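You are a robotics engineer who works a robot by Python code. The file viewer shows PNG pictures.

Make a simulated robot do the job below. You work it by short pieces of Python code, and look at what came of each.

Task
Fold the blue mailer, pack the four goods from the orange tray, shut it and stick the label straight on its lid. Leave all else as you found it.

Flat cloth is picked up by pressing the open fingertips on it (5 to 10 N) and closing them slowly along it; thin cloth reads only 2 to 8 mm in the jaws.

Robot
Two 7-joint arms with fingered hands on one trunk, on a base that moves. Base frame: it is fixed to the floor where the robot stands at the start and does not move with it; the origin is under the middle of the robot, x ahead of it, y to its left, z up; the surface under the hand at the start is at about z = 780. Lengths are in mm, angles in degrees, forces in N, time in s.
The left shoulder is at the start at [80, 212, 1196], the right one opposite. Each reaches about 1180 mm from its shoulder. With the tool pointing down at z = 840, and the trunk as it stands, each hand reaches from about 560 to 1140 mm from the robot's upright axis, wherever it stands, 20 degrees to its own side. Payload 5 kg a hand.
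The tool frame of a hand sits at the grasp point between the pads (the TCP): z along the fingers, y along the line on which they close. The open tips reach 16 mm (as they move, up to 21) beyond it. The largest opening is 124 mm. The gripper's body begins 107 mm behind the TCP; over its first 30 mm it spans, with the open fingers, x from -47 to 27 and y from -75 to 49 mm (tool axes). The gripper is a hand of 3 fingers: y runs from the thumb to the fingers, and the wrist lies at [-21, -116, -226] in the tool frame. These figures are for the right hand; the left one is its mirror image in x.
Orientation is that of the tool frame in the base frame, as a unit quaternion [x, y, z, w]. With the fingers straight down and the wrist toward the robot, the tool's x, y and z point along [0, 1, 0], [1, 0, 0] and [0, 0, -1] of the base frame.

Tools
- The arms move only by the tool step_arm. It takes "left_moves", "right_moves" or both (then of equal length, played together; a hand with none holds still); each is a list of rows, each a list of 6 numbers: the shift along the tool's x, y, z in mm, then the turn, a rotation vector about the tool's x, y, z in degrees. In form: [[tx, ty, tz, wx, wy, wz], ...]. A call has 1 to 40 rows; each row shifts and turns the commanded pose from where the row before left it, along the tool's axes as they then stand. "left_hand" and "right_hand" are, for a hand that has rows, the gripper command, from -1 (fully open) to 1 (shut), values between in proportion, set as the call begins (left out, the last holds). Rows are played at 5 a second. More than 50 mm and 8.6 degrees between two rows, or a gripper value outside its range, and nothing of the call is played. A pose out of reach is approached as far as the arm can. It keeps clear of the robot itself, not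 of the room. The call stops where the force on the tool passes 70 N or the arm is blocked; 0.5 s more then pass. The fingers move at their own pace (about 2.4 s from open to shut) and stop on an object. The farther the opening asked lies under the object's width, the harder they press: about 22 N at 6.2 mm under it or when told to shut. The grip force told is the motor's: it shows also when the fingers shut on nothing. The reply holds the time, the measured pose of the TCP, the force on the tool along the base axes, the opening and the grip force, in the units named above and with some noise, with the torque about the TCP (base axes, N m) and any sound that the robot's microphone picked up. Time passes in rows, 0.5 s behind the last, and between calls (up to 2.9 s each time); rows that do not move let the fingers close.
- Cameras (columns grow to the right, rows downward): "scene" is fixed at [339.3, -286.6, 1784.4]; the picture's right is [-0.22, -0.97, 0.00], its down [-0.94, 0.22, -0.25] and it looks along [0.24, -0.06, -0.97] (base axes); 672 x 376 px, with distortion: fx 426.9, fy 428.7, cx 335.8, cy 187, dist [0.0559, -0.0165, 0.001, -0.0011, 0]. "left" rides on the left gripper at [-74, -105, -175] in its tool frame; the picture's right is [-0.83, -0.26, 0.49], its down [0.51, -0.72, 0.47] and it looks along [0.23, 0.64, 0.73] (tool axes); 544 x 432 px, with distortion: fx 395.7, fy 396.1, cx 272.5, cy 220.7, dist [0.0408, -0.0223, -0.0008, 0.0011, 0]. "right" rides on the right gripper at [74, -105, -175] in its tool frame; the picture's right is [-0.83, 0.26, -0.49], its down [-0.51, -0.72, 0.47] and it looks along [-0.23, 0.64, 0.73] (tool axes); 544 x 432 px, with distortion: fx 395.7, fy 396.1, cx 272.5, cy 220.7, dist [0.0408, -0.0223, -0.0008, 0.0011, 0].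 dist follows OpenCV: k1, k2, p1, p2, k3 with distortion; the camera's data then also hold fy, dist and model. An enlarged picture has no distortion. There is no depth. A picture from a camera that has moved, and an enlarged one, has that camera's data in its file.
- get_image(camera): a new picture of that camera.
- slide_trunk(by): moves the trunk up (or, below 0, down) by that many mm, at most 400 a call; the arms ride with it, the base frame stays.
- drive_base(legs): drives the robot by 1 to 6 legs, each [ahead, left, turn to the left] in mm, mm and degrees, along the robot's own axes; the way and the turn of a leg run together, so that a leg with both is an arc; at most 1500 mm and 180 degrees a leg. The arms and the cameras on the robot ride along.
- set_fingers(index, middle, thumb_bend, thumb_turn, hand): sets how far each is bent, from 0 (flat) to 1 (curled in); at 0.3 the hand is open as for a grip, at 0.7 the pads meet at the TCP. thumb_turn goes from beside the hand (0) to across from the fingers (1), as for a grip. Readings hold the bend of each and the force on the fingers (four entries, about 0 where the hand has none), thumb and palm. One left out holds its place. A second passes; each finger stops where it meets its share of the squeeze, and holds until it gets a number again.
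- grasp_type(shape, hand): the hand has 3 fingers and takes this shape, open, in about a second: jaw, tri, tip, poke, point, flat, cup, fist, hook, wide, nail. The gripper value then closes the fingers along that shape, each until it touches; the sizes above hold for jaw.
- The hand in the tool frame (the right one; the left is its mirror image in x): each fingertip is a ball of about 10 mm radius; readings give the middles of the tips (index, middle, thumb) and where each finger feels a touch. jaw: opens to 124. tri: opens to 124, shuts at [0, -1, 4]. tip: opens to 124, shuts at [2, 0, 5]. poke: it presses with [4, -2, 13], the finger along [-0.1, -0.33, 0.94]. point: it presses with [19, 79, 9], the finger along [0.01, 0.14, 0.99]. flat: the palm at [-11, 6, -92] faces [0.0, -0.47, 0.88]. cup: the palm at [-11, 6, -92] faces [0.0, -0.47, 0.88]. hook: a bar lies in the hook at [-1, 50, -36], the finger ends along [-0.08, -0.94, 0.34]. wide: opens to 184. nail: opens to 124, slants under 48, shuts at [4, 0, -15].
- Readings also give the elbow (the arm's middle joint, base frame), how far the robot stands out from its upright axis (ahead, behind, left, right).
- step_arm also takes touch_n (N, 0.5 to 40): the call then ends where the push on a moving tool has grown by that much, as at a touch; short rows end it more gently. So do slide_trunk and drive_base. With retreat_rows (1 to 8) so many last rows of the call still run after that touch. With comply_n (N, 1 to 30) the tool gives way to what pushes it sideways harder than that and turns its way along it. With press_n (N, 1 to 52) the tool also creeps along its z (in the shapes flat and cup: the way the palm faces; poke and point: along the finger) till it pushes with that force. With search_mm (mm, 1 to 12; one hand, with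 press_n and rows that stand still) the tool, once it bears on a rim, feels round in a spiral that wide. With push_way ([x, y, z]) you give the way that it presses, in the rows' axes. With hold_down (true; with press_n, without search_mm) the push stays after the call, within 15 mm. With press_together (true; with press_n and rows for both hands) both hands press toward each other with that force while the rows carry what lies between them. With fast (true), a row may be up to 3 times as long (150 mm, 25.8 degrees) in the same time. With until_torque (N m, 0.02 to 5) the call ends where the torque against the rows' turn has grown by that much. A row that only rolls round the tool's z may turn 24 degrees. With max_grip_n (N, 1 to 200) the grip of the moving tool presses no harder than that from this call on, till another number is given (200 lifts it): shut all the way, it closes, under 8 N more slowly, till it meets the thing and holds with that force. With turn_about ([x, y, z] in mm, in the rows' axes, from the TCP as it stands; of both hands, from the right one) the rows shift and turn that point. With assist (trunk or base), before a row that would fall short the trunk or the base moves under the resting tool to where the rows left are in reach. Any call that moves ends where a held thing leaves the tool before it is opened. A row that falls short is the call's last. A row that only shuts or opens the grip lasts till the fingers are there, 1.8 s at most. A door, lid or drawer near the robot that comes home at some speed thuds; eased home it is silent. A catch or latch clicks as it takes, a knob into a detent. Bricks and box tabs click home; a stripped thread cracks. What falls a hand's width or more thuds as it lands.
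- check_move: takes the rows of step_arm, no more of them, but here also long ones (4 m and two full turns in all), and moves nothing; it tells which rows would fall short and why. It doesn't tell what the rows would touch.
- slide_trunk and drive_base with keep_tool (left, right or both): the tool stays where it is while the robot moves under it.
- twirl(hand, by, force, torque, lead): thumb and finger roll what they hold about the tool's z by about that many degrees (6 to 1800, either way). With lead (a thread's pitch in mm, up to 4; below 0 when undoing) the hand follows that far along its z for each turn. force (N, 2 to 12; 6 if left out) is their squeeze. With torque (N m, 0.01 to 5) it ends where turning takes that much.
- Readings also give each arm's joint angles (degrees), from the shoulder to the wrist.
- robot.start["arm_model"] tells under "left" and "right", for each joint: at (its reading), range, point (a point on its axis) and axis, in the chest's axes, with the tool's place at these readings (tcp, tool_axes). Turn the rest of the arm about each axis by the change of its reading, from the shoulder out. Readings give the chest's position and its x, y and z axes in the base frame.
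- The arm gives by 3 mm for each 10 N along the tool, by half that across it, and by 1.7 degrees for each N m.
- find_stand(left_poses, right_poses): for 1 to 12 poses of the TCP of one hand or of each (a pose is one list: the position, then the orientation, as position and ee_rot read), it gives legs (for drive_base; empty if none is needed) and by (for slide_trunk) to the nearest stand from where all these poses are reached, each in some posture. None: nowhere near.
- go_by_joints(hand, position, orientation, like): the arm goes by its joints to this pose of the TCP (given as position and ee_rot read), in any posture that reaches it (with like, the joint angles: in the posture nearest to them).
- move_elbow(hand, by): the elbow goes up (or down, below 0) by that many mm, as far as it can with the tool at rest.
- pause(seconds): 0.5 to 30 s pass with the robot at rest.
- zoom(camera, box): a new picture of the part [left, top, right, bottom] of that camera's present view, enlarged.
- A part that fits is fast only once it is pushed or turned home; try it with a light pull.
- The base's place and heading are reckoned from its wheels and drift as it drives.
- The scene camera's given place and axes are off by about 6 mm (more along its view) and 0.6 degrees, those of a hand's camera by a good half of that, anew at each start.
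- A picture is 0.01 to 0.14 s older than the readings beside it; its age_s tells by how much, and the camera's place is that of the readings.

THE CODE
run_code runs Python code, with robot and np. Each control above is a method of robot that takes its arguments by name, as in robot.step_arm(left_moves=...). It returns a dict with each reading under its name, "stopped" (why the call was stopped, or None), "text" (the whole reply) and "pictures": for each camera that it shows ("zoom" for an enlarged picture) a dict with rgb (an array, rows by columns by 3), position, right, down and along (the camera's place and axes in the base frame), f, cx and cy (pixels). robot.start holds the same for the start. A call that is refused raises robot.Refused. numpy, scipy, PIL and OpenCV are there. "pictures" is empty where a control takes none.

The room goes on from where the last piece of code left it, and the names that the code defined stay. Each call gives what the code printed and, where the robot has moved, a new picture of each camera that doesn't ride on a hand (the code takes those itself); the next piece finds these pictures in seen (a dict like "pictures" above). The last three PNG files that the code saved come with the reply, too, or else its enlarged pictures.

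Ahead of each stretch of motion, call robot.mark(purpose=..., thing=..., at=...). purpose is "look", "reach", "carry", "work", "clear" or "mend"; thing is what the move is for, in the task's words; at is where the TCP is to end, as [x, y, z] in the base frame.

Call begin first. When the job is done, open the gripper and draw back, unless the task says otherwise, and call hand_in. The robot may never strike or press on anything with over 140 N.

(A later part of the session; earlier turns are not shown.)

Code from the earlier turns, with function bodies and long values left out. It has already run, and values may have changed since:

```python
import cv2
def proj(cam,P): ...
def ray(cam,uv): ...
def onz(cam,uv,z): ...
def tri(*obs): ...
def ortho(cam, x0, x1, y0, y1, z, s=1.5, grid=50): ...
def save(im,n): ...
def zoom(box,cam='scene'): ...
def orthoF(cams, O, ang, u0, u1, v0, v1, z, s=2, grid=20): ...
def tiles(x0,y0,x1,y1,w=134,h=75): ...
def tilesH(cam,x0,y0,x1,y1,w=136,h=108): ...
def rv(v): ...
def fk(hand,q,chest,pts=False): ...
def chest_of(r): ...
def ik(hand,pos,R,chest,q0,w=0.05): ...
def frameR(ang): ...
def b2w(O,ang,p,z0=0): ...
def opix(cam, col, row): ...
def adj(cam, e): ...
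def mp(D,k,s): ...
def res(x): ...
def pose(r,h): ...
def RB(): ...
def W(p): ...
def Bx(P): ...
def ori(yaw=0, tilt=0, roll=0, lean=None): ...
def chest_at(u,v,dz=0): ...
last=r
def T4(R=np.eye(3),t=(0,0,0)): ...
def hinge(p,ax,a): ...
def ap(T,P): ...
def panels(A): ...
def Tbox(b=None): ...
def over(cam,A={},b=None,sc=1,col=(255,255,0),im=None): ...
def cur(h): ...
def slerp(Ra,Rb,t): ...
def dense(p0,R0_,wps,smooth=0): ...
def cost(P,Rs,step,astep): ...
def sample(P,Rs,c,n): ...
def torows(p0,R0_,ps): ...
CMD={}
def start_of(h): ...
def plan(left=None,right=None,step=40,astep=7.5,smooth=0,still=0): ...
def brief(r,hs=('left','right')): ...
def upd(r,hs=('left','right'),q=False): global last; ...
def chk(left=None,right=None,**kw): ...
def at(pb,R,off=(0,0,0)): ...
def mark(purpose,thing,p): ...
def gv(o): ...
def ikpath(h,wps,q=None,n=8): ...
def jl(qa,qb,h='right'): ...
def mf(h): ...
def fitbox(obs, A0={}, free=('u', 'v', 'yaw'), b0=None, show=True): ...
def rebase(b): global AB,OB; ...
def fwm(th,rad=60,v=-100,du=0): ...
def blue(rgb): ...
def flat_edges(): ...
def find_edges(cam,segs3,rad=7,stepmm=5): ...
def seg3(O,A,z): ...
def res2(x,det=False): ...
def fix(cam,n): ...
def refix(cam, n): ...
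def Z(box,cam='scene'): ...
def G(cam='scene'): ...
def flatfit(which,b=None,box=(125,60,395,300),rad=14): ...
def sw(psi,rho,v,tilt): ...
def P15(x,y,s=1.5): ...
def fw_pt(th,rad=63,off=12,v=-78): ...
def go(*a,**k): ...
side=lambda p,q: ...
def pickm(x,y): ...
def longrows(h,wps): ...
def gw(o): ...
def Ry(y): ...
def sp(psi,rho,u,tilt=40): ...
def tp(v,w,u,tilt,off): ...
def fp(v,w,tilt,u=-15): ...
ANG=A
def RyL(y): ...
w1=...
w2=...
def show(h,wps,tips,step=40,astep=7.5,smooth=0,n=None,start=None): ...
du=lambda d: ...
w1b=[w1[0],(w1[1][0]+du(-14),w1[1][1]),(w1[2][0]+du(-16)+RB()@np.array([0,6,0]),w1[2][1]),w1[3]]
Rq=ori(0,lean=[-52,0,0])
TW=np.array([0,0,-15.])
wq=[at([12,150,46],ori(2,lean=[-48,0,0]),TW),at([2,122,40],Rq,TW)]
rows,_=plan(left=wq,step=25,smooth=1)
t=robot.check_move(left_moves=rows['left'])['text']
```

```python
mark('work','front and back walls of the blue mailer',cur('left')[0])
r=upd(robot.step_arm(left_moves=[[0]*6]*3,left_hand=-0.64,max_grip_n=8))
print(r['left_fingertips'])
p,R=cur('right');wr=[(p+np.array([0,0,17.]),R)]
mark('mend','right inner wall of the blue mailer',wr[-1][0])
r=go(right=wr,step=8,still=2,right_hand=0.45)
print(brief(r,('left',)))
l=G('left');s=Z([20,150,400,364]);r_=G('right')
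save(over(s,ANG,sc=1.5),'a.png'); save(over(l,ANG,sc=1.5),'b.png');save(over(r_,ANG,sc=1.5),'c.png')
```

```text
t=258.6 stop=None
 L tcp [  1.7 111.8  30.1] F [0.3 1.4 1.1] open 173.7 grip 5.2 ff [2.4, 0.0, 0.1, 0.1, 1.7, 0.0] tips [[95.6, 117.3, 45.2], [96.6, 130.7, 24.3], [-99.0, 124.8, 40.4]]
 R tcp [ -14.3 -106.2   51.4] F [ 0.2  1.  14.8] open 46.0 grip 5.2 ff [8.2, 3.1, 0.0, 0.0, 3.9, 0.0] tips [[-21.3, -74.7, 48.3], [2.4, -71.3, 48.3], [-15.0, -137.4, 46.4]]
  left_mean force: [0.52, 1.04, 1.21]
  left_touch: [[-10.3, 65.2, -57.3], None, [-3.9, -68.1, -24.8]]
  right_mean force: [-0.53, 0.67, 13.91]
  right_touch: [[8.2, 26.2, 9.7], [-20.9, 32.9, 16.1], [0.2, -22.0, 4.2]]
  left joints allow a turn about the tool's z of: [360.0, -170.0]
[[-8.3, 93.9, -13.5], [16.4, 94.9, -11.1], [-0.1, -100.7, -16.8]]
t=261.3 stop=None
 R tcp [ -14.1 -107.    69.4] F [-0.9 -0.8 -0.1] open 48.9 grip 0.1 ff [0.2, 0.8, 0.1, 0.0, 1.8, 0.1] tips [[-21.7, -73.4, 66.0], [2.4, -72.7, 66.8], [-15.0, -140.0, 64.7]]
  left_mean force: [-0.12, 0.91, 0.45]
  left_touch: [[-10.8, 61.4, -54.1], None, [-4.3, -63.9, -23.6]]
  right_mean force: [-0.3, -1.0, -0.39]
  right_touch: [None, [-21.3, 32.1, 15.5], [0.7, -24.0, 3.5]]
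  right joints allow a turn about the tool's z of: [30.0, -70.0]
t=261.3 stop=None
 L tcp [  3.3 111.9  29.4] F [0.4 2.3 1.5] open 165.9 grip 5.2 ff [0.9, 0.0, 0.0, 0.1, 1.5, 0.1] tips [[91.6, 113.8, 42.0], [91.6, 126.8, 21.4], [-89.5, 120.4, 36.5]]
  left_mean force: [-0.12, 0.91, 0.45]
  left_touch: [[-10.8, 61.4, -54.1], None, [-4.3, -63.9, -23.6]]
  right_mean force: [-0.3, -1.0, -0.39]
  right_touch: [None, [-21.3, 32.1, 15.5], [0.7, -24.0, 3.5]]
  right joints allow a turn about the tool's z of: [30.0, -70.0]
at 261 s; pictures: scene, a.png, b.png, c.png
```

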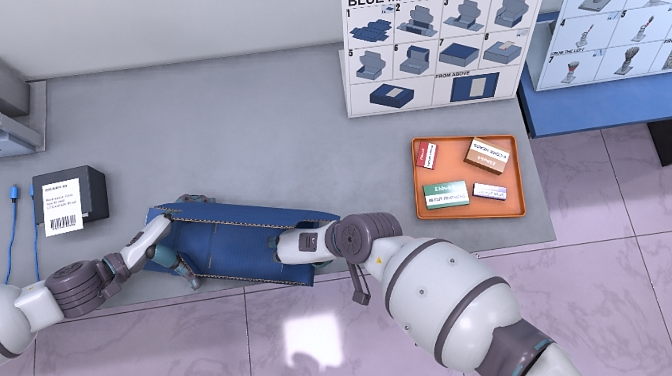

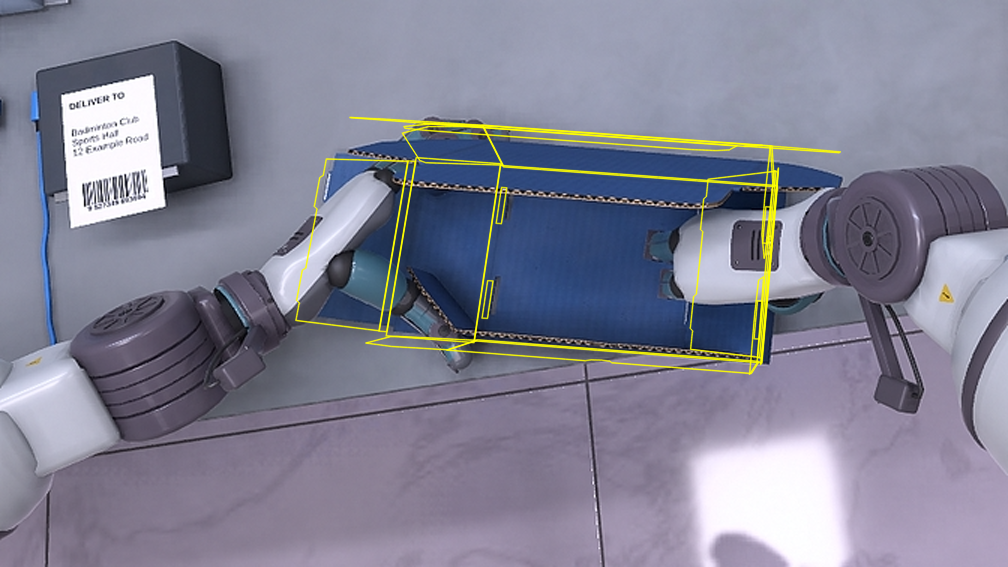

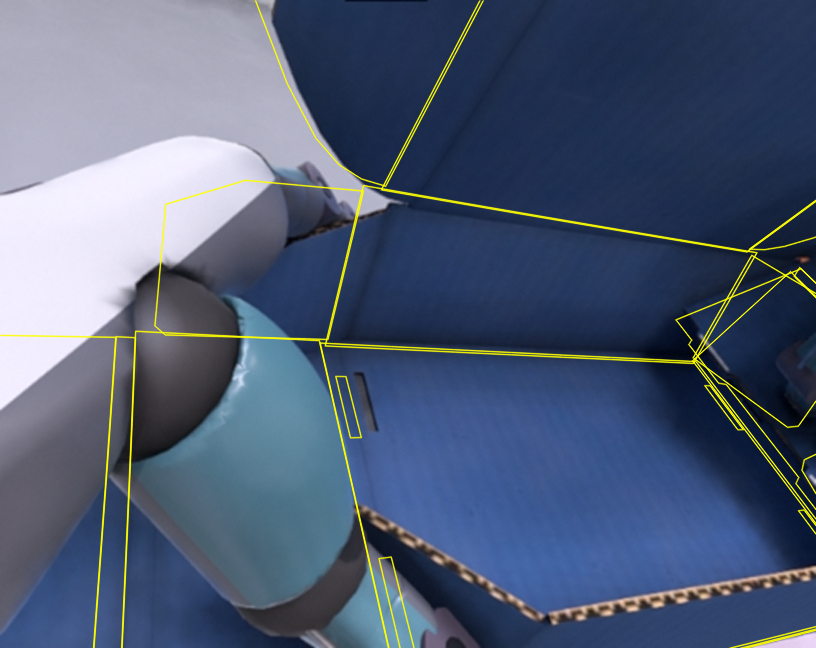

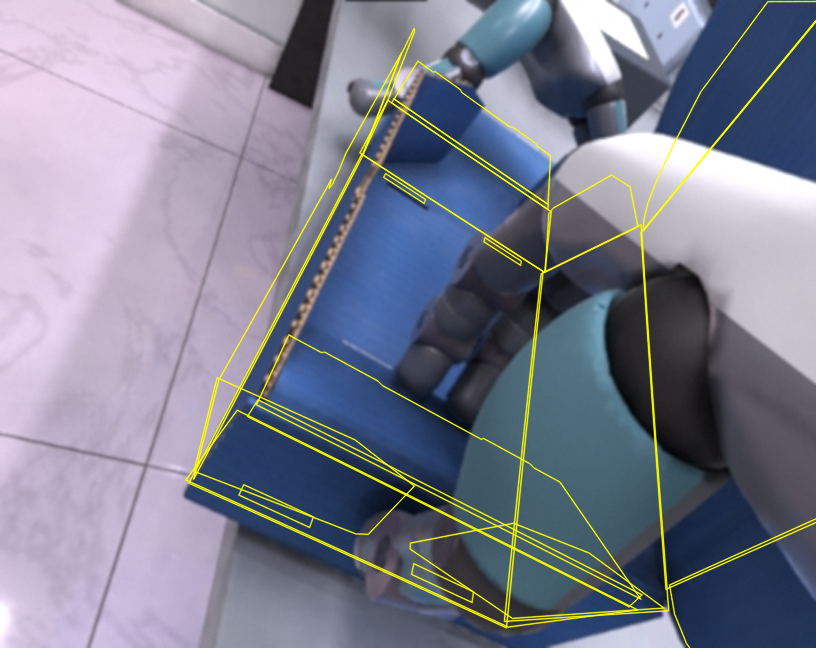

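```python
s1=Z([130,190,250,300]);s2=Z([250,190,370,300])
l=G('left');r_=G('right')
save(np.hstack([s1['rgb'],s2['rgb']]),'a.png');print(s1['rgb'].shape)
save(cv2.resize(l['rgb'],None,fx=2,fy=2,interpolation=cv2.INTER_CUBIC),'b.png')
save(cv2.resize(r_['rgb'],None,fx=2,fy=2,interpolation=cv2.INTER_CUBIC),'c.png')
```

```text
(378, 672, 3)
at 261 s; pictures: a.png, b.png, c.png
```

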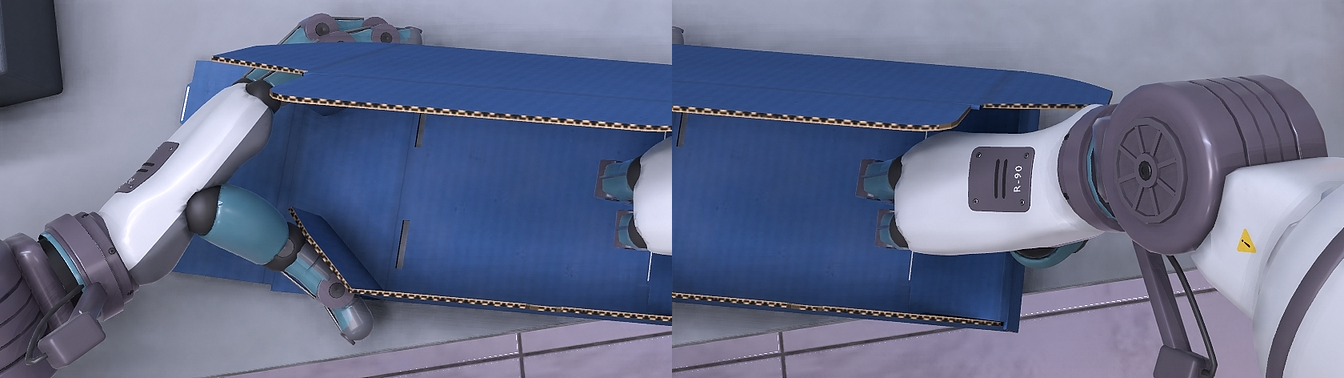

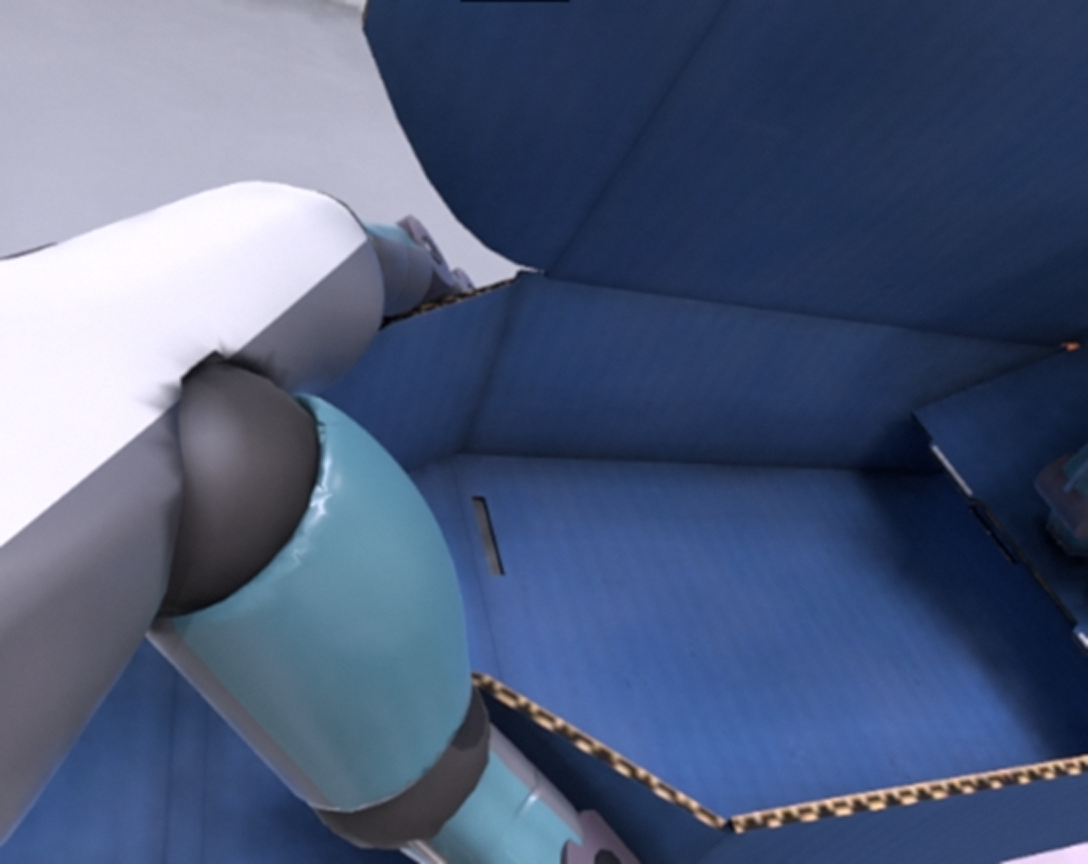

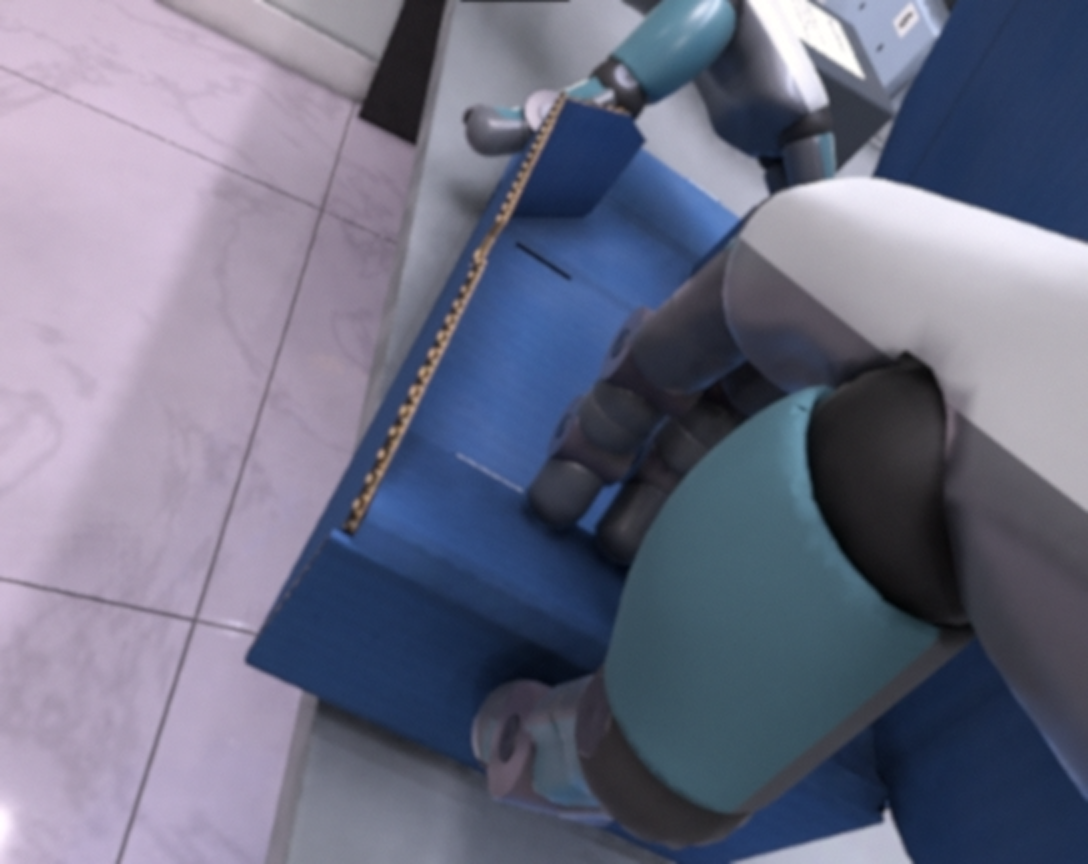

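```python
h=lambda x,y:np.array([(x+.5)/2-.5,(y+.5)/2-.5])
obs=[(l,h(472,497),'base',(57,119.7)),(l,h(485,497),'base',(57,115)),(l,h(492,574),'base',(25,119.7)),(l,h(505,575),'base',(25,115)),
(l,h(545,273),'B',(152.2,113)),(l,h(1062,345),'B',(152.2,-113)),(l,h(733,822),'F',(-151.8,120.5,1)),
(l,h(914,414),'bR',(70.9,-279.3,1)),
(r_,h(246,660),'SR',(-78,-123.5,0)),(r_,h(333,530),'SR',(-78,-199.5,0)),(r_,h(350,530),'F',(-151.8,-121,1)),(r_,h(563,95),'F',(-151.8,121,1)),(r_,h(457,455),'bR',(-54,-282,1)),
(s1,np.array([397,268.]),'base',(-57,119.7)),(s1,np.array([409,221.]),'base',(-25,115)),(s1,np.array([212,58.]),'WL',(272.9,178.6,1)),(s1,np.array([304,73.]),'WL',(296,112,1)),
(s2,np.array([1018-672,332.]),'SR',(-78,-199.5,0)),(s2,np.array([981-672,106.]),'WR',(296,-112,1)),(s2,np.array([908-672,280.]),'bR',(-54,-282,1))]
b,A=fitbox(obs,ANG,free=('u','v','yaw','F','B','Lid','SR','aR','bR'))
save(over(l,A,b,sc=1.5),'b.png');save(over(r_,A,b,sc=1.5),'c.png')
```

```text
{'u': 1.9, 'v': -5.4, 'yaw': -0.6, 'F': 91.3, 'B': 90.1, 'Lid': 17.1, 'SR': 89.9, 'aR': 0.7, 'bR': 118.2} res mm [-3.1 -0.9 -3.1 -0.7 -3.1  0.1 -2.7 -0.3  0.2  2.8 -9.5  8.8  0.1 -1.1 -1.4 -2.2 -2.4  0.3 -3.9  5.1 -3.4  3.9  0.4 -0.5 -2.1 -0.9 -3.1  0.5 -1.3 -0.   2.
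  0.6  7.6  0.  -5.7 -2.   4.8  0.4  1.2  1.4]
at 261 s; pictures: b.png, c.png
```

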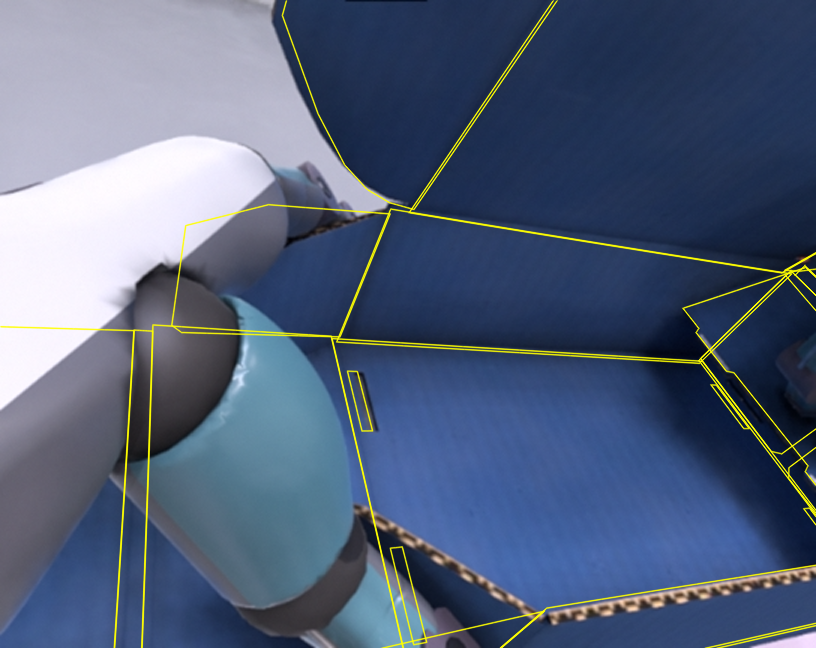

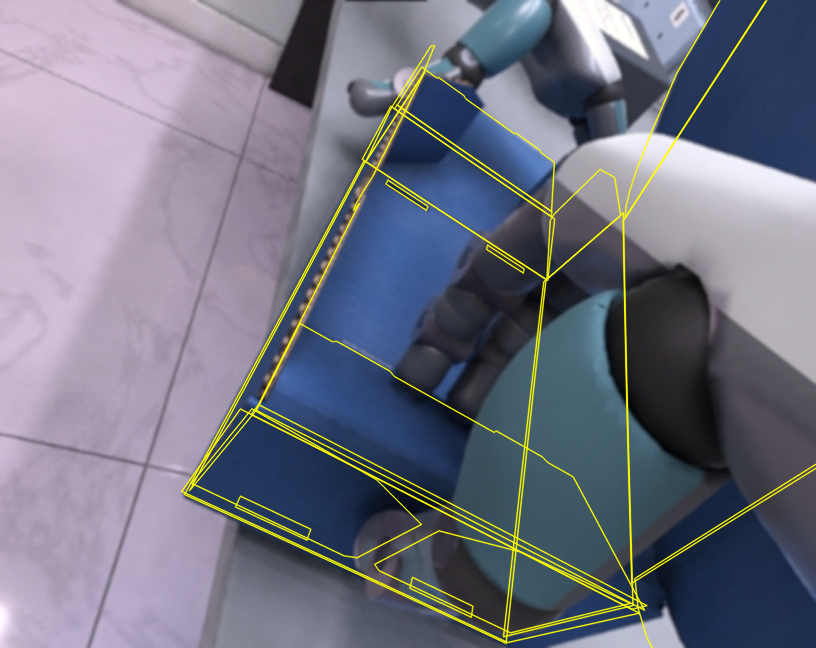

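```python
rebase(b);ANG.update({k:A[k] for k in('F','B','Lid','SR')});ANG.update(aR=30,bR=88,eFL=40,eBL=35)
p,R=cur('right');print(Bx(p).round(1))
wr=[(W([-15,-106,55]),R),(W([-15,-111.5,46]),R)]
rows,_=plan(right=wr,step=7)
t=robot.check_move(right_moves=rows['right'])['text'];print(len(rows['right']),t[:100])
if 'fall short' not in t:
    mark('work','right inner wall of the blue mailer',wr[-1][0])
    r=go(right=wr,step=7,still=1,right_hand=0.70,max_grip_n=12,touch_n=18)
    print(brief(r,('left',)))
    l=G('left');r_=G('right')
    save(cv2.resize(l['rgb'],None,fx=1.5,fy=1.5,interpolation=cv2.INTER_CUBIC),'b.png')
    save(cv2.resize(r_['rgb'],None,fx=1.5,fy=1.5,interpolation=cv2.INTER_CUBIC),'c.png')
```

```text
box at [ 490.52 -131.74] -17.593674401663435
[ -15.  -101.7   69.4]
4 every row is in reach
right fingertips at the last pose, as now bent (base frame): [[444.0, -200.0, 
  !! right off by [-1.9 -2.1  1.9], 0.8 deg
t=263.1 stop=None
 R tcp [ -16.9 -113.6   47.9] F [-0.7 -2.1  0.8] open 36.4 grip 11.2 ff [1.8, 0.0, 0.0, 0.0, 4.0, 0.1] tips [[-25.6, -88.8, 45.2], [-1.0, -85.9, 44.7], [-18.0, -138.5, 44.7]]
  left_touch: [[-9.4, 80.1, -6.8], None, [-4.3, -63.0, -22.7]]
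  right_touch: [[8.4, 17.3, 7.2], None, [0.1, -15.4, 3.6]]
  right joints allow a turn about the tool's z of: [30.0, -70.0]
t=263.1 stop=None
 L tcp [  0.4 116.9  29.4] F [0.1 1.1 0.4] open 165.5 grip 5.3 ff [1.3, 0.1, 0.0, 0.1, 1.2, 0.0] tips [[89.2, 119.1, 41.3], [88.4, 132.9, 21.3], [-91.4, 125.2, 36.8]]
  left_touch: [[-9.4, 80.1, -6.8], None, [-4.3, -63.0, -22.7]]
  right_touch: [[8.4, 17.3, 7.2], None, [0.1, -15.4, 3.6]]
  right joints allow a turn about the tool's z of: [30.0, -70.0]
at 264 s; pictures: scene, b.png, c.png
```

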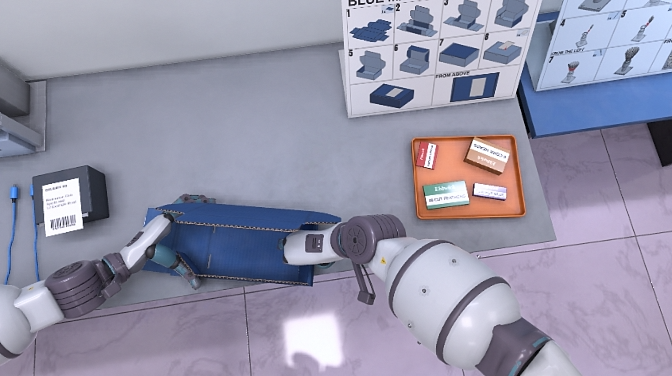

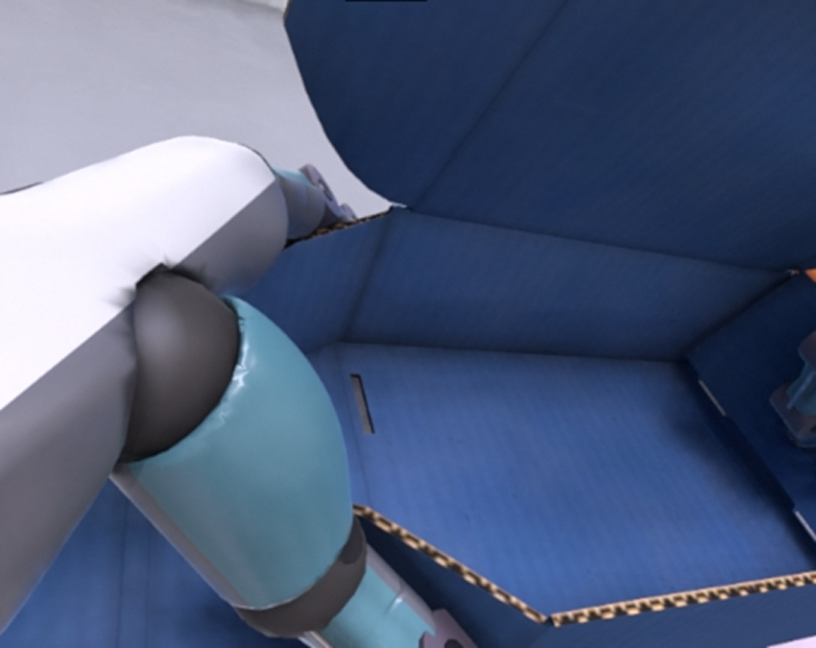

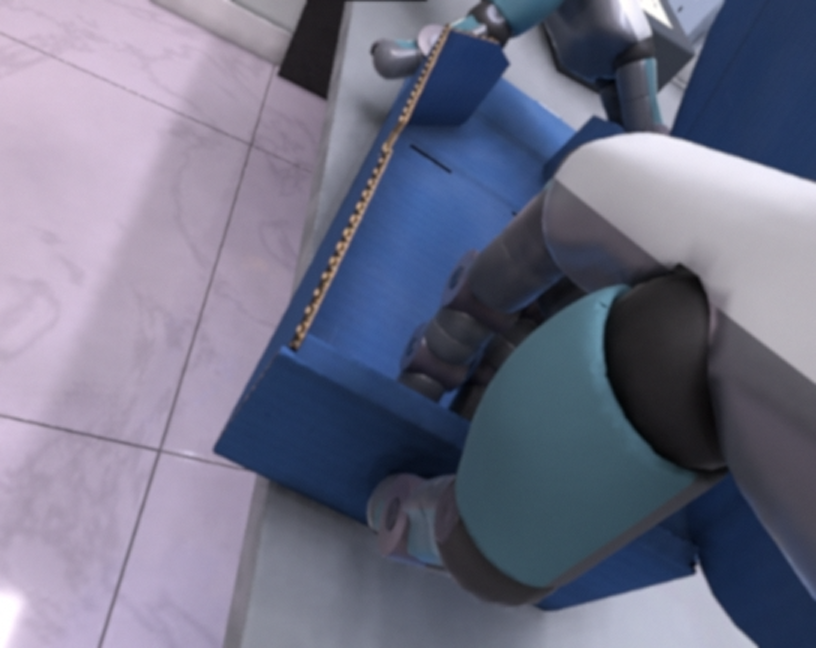

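```python
R=CMD['right'][1]
wr=[(W([-15,-121.5,40]),R)]
mark('work','right inner wall of the blue mailer',wr[-1][0])
r=go(right=wr,step=3,still=4,right_hand=1.0,max_grip_n=14)
print(brief(r,('left',)))
l=G('left');r_=G('right')
save(cv2.resize(l['rgb'],None,fx=1.5,fy=1.5,interpolation=cv2.INTER_CUBIC),'b.png')
save(cv2.resize(r_['rgb'],None,fx=1.5,fy=1.5,interpolation=cv2.INTER_CUBIC),'c.png')
```

```text
!! right off by [-0.4 -0.6  4.1], 0.7 deg
t=265.6 stop=None
 R tcp [ -15.4 -122.1   44.1] F [0.5 1.2 5.9] open 18.3 grip 14.1 ff [7.7, 1.8, 0.0, 0.0, 8.7, 0.0] tips [[-23.3, -107.5, 40.3], [-0.2, -105.0, 41.6], [-15.9, -135.3, 42.2]]
  left_mean force: [0.65, 2.07, 0.52]
  left_touch: [[-10.3, 79.7, -9.4], None, [-2.4, -64.0, -24.1]]
  right_mean force: [-0.34, 0.62, 6.46]
  right_touch: [[7.7, 8.0, 4.0], [-16.1, 8.7, 3.8], [-0.5, -3.9, 1.4]]
  right joints allow a turn about the tool's z of: [30.0, -70.0]
t=265.6 stop=None
 L tcp [ -0.1 117.7  29.6] F [-0.7  1.7 -0.1] open 165.5 grip 4.7 ff [1.2, 0.0, 0.0, 0.1, 1.5, 0.1] tips [[88.8, 120.2, 41.2], [88.0, 133.6, 21.7], [-91.9, 126.0, 36.8]]
  left_mean force: [0.65, 2.07, 0.52]
  left_touch: [[-10.3, 79.7, -9.4], None, [-2.4, -64.0, -24.1]]
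  right_mean force: [-0.34, 0.62, 6.46]
  right_touch: [[7.7, 8.0, 4.0], [-16.1, 8.7, 3.8], [-0.5, -3.9, 1.4]]
  right joints allow a turn about the tool's z of: [30.0, -70.0]
at 266 s; pictures: scene, b.png, c.png
```

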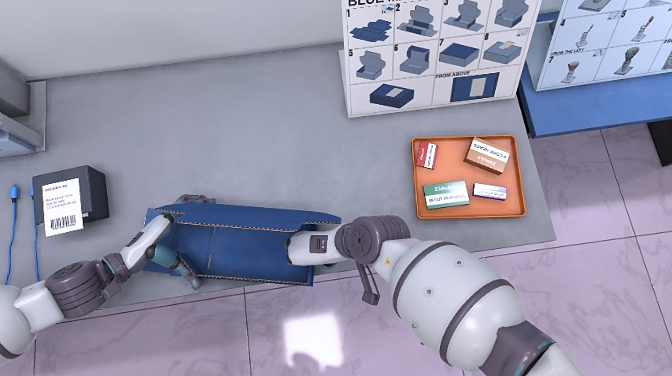

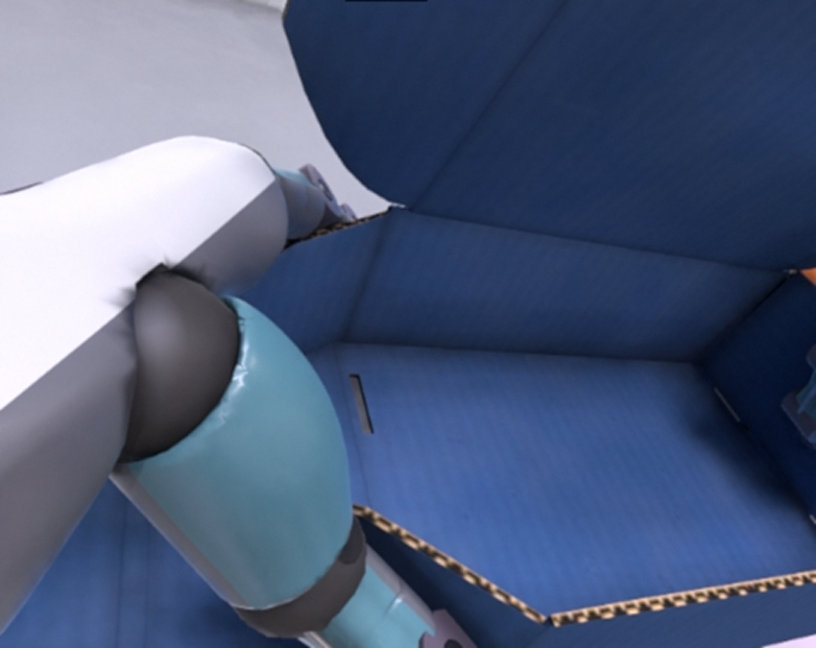

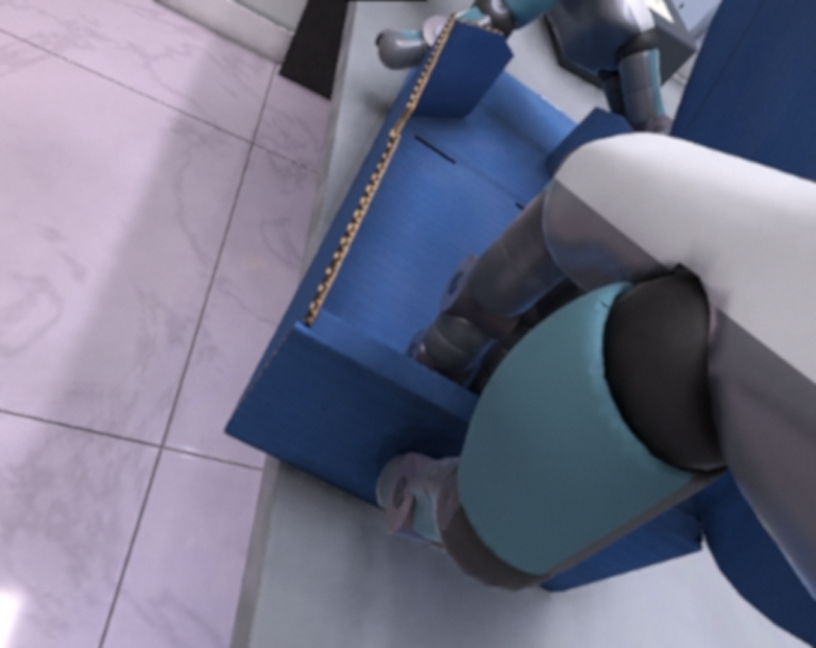

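```python
z1=Z([440,215,544,370],'left');z2=Z([140,180,340,340],'right')
save(z1['rgb'],'a.png');save(z2['rgb'],'b.png');print(z1['rgb'].shape);print(last['text'][-600:])
```

```text
(435, 544, 3)
 1.8, 0.0, 0.0, 8.7, 0.0]
right_fingertips: [[8.2, 14.3, 4.5], [-14.9, 17.4, 3.1], [0.2, -13.2, 1.4]]
right_touch: [[7.7, 8.0, 4.0], [-16.1, 8.7, 3.8], [-0.5, -3.9, 1.4]]
right_joint angles: [-42.8, 138.4, 45.5, 100.5, -33.1, 34.4, 103.4]
right_elbow: [82.3, -523.3, 1292.9]
right joints allow a turn about the tool's z of: [30.0, -70.0]
trunk travel left (down, up): [-394.0, 170.0]
robot x, y, heading: [-148.6, 113.7, -20.9]
stands out: [782.0, 273.0, 711.0, 607.0]
chest position: [-90.0, 92.3, 1211.4]
chest axes: [[0.809, -0.3112, -0.4987], [0.3588, 0.9334, -0.0003], [0.4656, -0.1787, 0.8668]]
at 266 s; pictures: a.png, b.png
```

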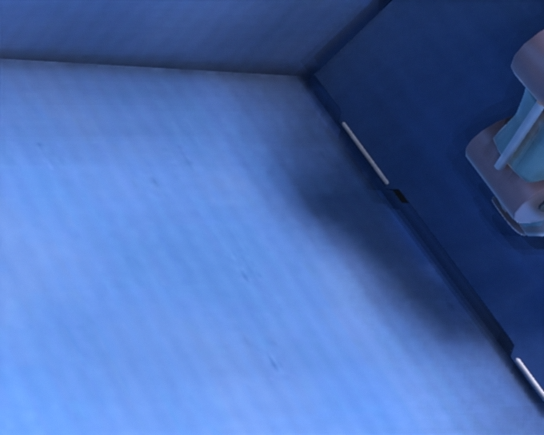

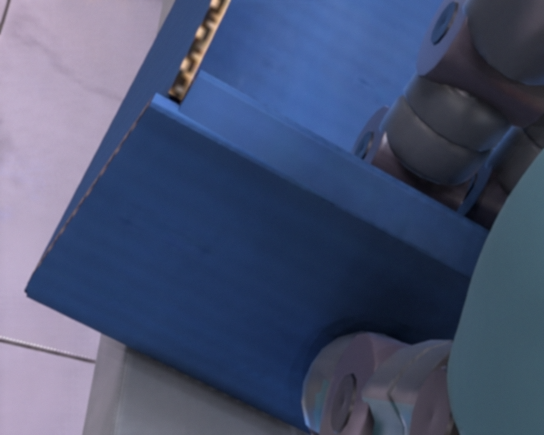

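```python
def hit(cam,uv,ax,val):
    o=Bx(cam['position']);d=RB().T@ray(cam,np.array(uv,float));return (o+d*(val-o[ax])/d[ax]).round(1)
print(Bx(z1['position']).round(0))
for n,uv in(('tab far',(343,123)),('tab near',(389,183)),('slot near a',(403,203)),('slot near b',(409,200)),('corner',(305,75)),('inner corner',(314,73)),('tab2',(516,359))):
    print(n,[hit(z1,uv,2,w) for w in(0,2.2,5,8)])
z3=Z([490,240,544,300],'left');save(z3['rgb'],'a.png')
A=dict(ANG,aR=90,bR=90,SR=90);save(over(z3,A),'b.png')
```

```text
[-107.  210.  193.]
tab far [array([  56.2, -119.9,    0. ]), array([  54.3, -116.1,    2.2]), array([  51.9, -111.3,    5. ]), array([  49.4, -106.2,    8. ])]
tab near [array([  32.2, -120.7,    0. ]), array([  30.6, -117. ,    2.2]), array([  28.6, -112.2,    5. ]), array([  26.4, -107. ,    8. ])]
slot near a [array([  24.6, -120.4,    0. ]), array([  23.1, -116.6,    2.2]), array([  21.2, -111.8,    5. ]), array([  19.1, -106.7,    8. ])]
slot near b [array([  25.7, -124.2,    0. ]), array([  24.2, -120.4,    2.2]), array([  22.3, -115.6,    5. ]), array([  20.2, -110.4,    8. ])]
corner [array([  76.9, -118.6,    0. ]), array([  74.8, -114.8,    2.2]), array([  72.1, -110. ,    5. ]), array([  69.2, -104.9,    8. ])]
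inner corner [array([  78.1, -124. ,    0. ]), array([  76. , -120.1,    2.2]), array([  73.3, -115.3,    5. ]), array([  70.4, -110.1,    8. ])]
tab2 [array([ -27.9, -119.5,    0. ]), array([ -28.8, -115.7,    2.2]), array([ -30. , -110.9,    5. ]), array([ -31.2, -105.8,    8. ])]
at 266 s; pictures: a.png, b.png
```

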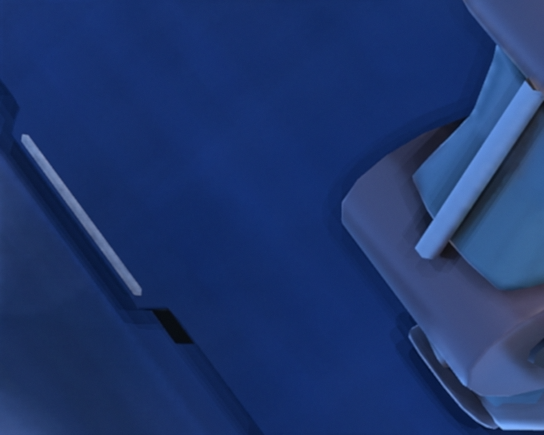

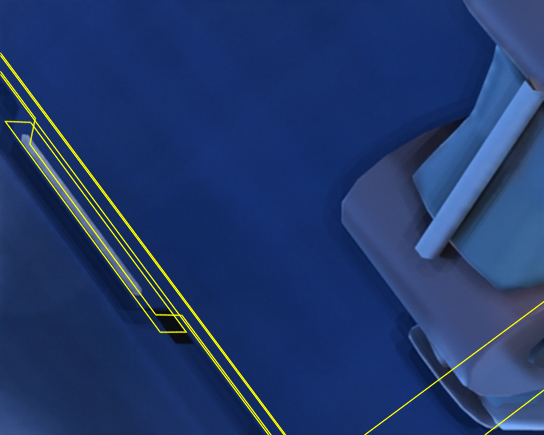

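```python
wr=[(W([-15,-122.5,44.5]),R)]
r=go(right=wr,step=3,still=4,right_hand=1.0,max_grip_n=200)
print(brief(r,('left',)))
z1=Z([440,215,544,370],'left');save(z1['rgb'],'a.png');z3=Z([490,240,544,300],'left');save(z3['rgb'],'b.png')
```

```text
!! right off by [-0.2 -1.1  2. ], 0.8 deg
t=266.9 stop=None
 R tcp [ -15.2 -123.6   46.5] F [-0.2 -0.6 -1.4] open 15.4 grip 22.0 ff [11.3, 3.8, 0.0, 0.0, 15.8, 0.0] tips [[-23.1, -109.0, 43.1], [1.4, -107.9, 43.8], [-15.7, -135.2, 44.3]]
  left_mean force: [-0.12, 0.15, 0.35]
  left_touch: [[-9.8, 80.3, -6.7], None, [-3.7, -63.5, -22.0]]
  right_mean force: [0.65, -0.21, 0.2]
  right_touch: [[7.9, 6.6, 3.9], [-15.8, 7.6, 2.4], [-0.5, -4.1, 2.4]]
  right joints allow a turn about the tool's z of: [30.0, -70.0]
t=266.9 stop=None
 L tcp [ -0.9 116.3  30.1] F [-0.8  0.3  0. ] open 165.9 grip 5.3 ff [1.1, 0.0, 0.1, 0.0, 1.8, 0.1] tips [[87.8, 118.2, 42.0], [87.2, 132.1, 22.1], [-92.7, 124.8, 37.4]]
  left_mean force: [-0.12, 0.15, 0.35]
  left_touch: [[-9.8, 80.3, -6.7], None, [-3.7, -63.5, -22.0]]
  right_mean force: [0.65, -0.21, 0.2]
  right_touch: [[7.9, 6.6, 3.9], [-15.8, 7.6, 2.4], [-0.5, -4.1, 2.4]]
  right joints allow a turn about the tool's z of: [30.0, -70.0]
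at 267 s; pictures: scene, a.png, b.png
```

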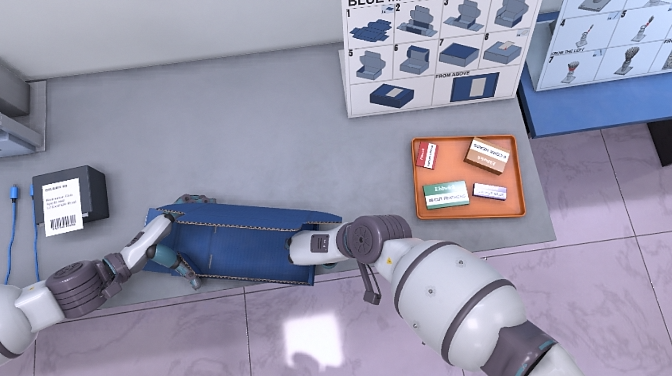

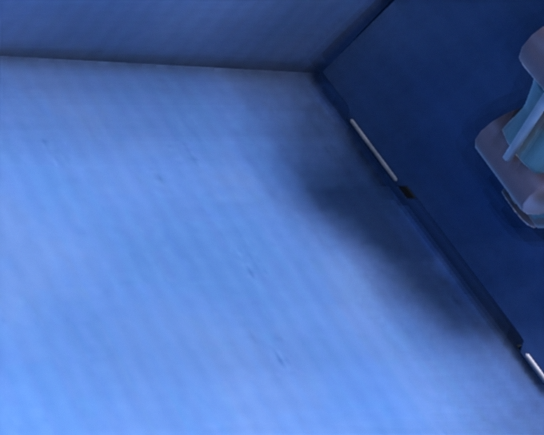

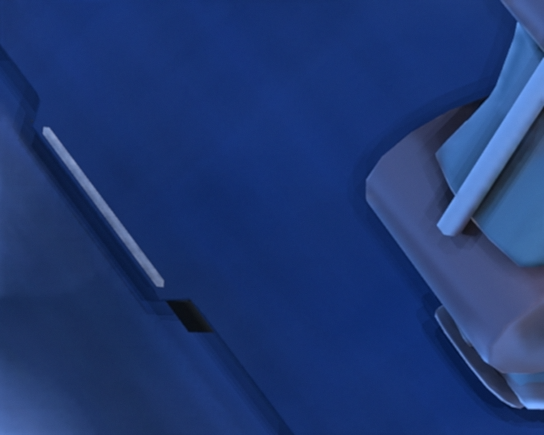

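```python
z2=Z([175,190,255,254],'right');save(z2['rgb'],'a.png')
z4=Z([480,160,544,260],'left');save(z4['rgb'],'b.png')
z5=Z([140,180,340,340],'right');save(over(z5,dict(ANG,aR=90,bR=90,SR=90),sc=2),'c.png')
print(Bx(z2['position']).round(0))
```

```text
[ -87. -233.  214.]
at 267 s; pictures: a.png, b.png, c.png
```

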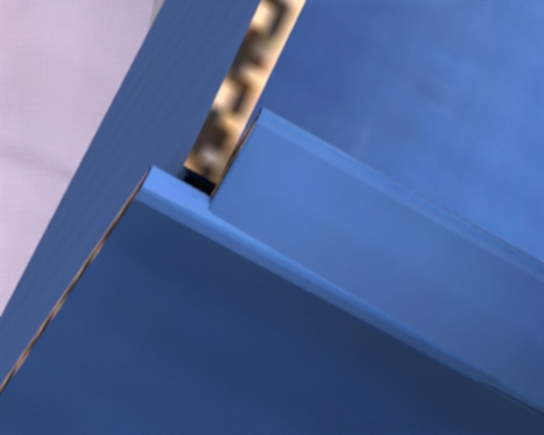

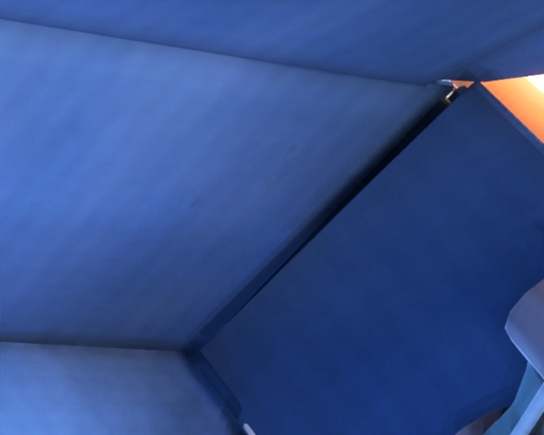

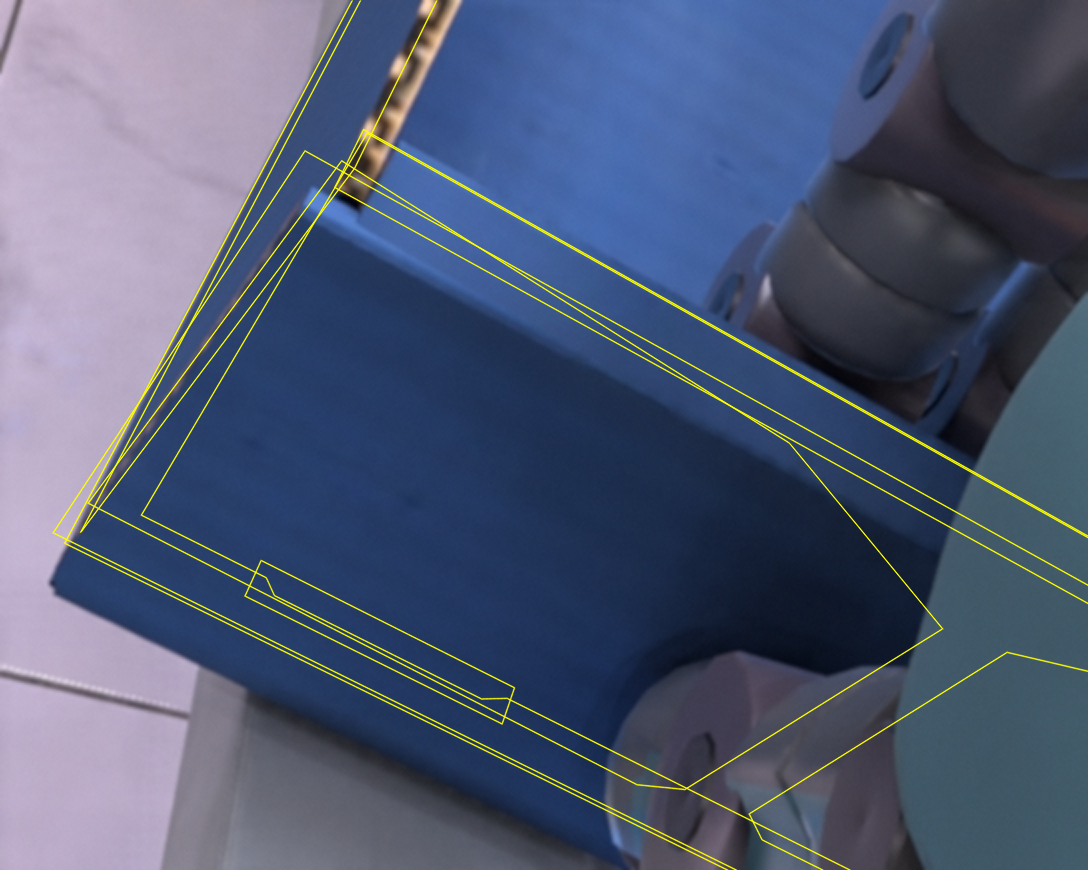

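```python
wr=[(W([-15,-122.5,24]),R)]
rows,_=plan(right=wr,step=4)
t=robot.check_move(right_moves=rows['right'])['text'];print(len(rows['right']),t[:100])
mark('work','right inner wall of the blue mailer',wr[-1][0])
r=go(right=wr,step=4,still=2)
print(brief(r,('left',)))
z1=Z([440,215,544,370],'left');save(z1['rgb'],'a.png');z3=Z([490,240,544,300],'left');save(z3['rgb'],'b.png')
z5=Z([140,160,340,320],'right');save(z5['rgb'],'c.png')
```

```text
6 every row is in reach
right fingertips at the last pose, as now bent (base frame): [[435.0, -229.0, 
  !! right off by [ 0.7 -2.1 15. ], 0.4 deg
t=269.0 stop=None
 R tcp [ -14.3 -124.6   39. ] F [-1.1 -6.5 28.8] open 15.1 grip 21.7 ff [13.7, 4.1, 0.0, 0.0, 23.9, 0.0] tips [[-23.3, -112.6, 36.9], [0.6, -111.1, 38.2], [-14.3, -134.3, 37.2]]
  left_mean force: [1.6, 0.59, 0.17]
  left_touch: [[-8.9, 78.2, -6.6], None, [0.6, -42.6, -57.0]]
  right_mean force: [-2.72, -5.59, 28.92]
  right_touch: [[9.0, 6.0, 2.9], [-15.4, 6.5, 1.2], [-0.2, -2.8, 0.7]]
  right joints allow a turn about the tool's z of: [30.0, -70.0]
t=269.0 stop=None
 L tcp [ -2.1 117.3  30. ] F [3.3 2.5 0.6] open 155.1 grip 7.8 ff [3.2, 0.0, 0.0, 0.1, 0.7, 0.0] tips [[84.1, 118.8, 39.4], [81.6, 131.0, 20.7], [-90.0, 122.4, 34.5]]
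  left_mean force: [1.6, 0.59, 0.17]
  left_touch: [[-8.9, 78.2, -6.6], None, [0.6, -42.6, -57.0]]
  right_mean force: [-2.72, -5.59, 28.92]
  right_touch: [[9.0, 6.0, 2.9], [-15.4, 6.5, 1.2], [-0.2, -2.8, 0.7]]
  right joints allow a turn about the tool's z of: [30.0, -70.0]
at 269 s; pictures: scene, a.png, b.png, c.png
```

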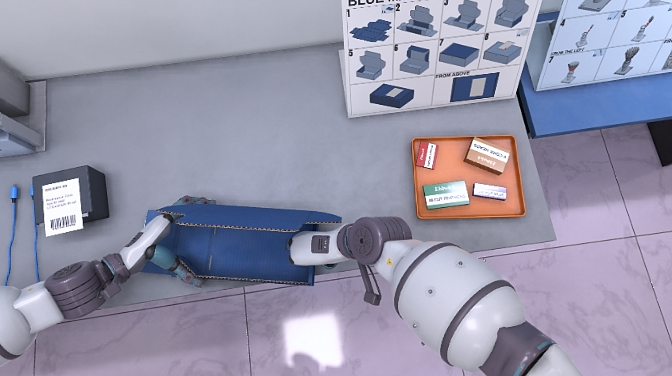

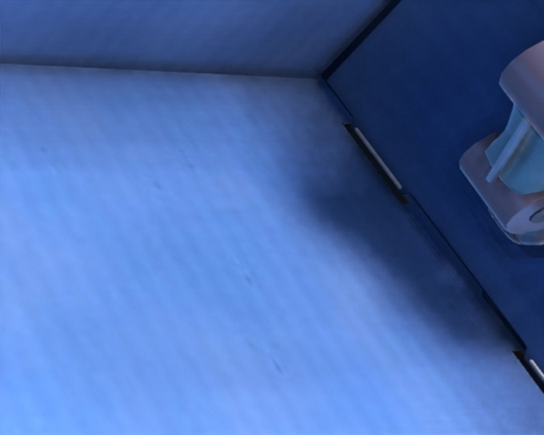

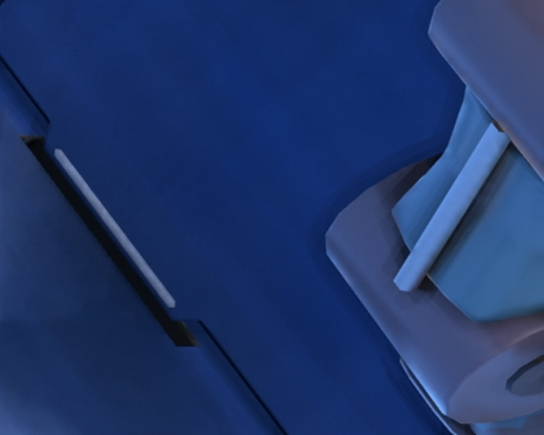

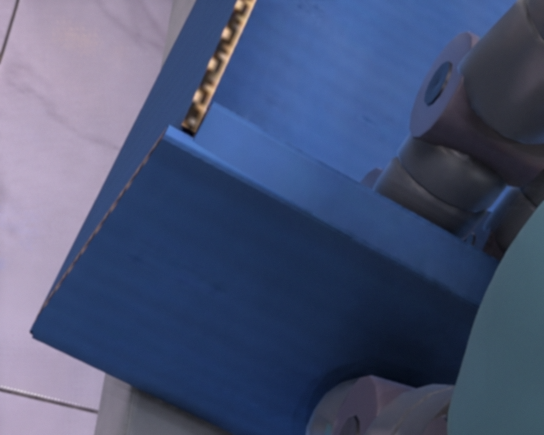

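```python
wr=[(W([-15,-127,16]),R)]
rows,_=plan(right=wr,step=3)
t=robot.check_move(right_moves=rows['right'])['text'];print(len(rows['right']),t[:100])
r=go(right=wr,step=3,still=2)
print(brief(r,('left',)))
z1=Z([440,215,544,370],'left');save(z1['rgb'],'a.png');z3=Z([490,240,544,300],'left');save(z3['rgb'],'b.png')
z5=Z([140,160,340,320],'right');save(z5['rgb'],'c.png')
```

```text
4 every row is in reach
right fingertips at the last pose, as now bent (base frame): [[432.0, -235.0, 
  !! right off by [ 0.3  2.5 16.1], 0.3 deg
t=270.5 stop=None
 R tcp [ -14.7 -124.5   32.1] F [-0.6  1.8 29.5] open 15.6 grip 22.1 ff [16.8, 5.5, 0.1, 0.0, 20.7, 0.0] tips [[-23.5, -111.3, 28.4], [0.2, -110.0, 30.8], [-15.4, -134.9, 30.3]]
  left_mean force: [3.05, 2.26, 1.38]
  left_touch: [[-9.8, 77.4, -5.8], None, [0.8, -45.2, -56.8]]
  right_mean force: [-0.8, 1.85, 30.64]
  right_touch: [[9.3, 7.2, 3.1], [-15.1, 7.7, 1.9], [-0.3, -1.9, 0.4]]
  right joints allow a turn about the tool's z of: [30.0, -70.0]
t=270.5 stop=None
 L tcp [ -1.5 118.4  32.6] F [2.7 2.2 0.6] open 150.2 grip 0.7 ff [3.2, 0.0, 0.1, 0.0, 0.5, 0.0] tips [[84.6, 118.4, 41.7], [80.4, 130.0, 21.0], [-89.4, 122.9, 37.6]]
  left_mean force: [3.05, 2.26, 1.38]
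  left_touch: [[-9.8, 77.4, -5.8], None, [0.8, -45.2, -56.8]]
  right_mean force: [-0.8, 1.85, 30.64]
  right_touch: [[9.3, 7.2, 3.1], [-15.1, 7.7, 1.9], [-0.3, -1.9, 0.4]]
  right joints allow a turn about the tool's z of: [30.0, -70.0]
at 271 s; pictures: scene, a.png, b.png, c.png
```

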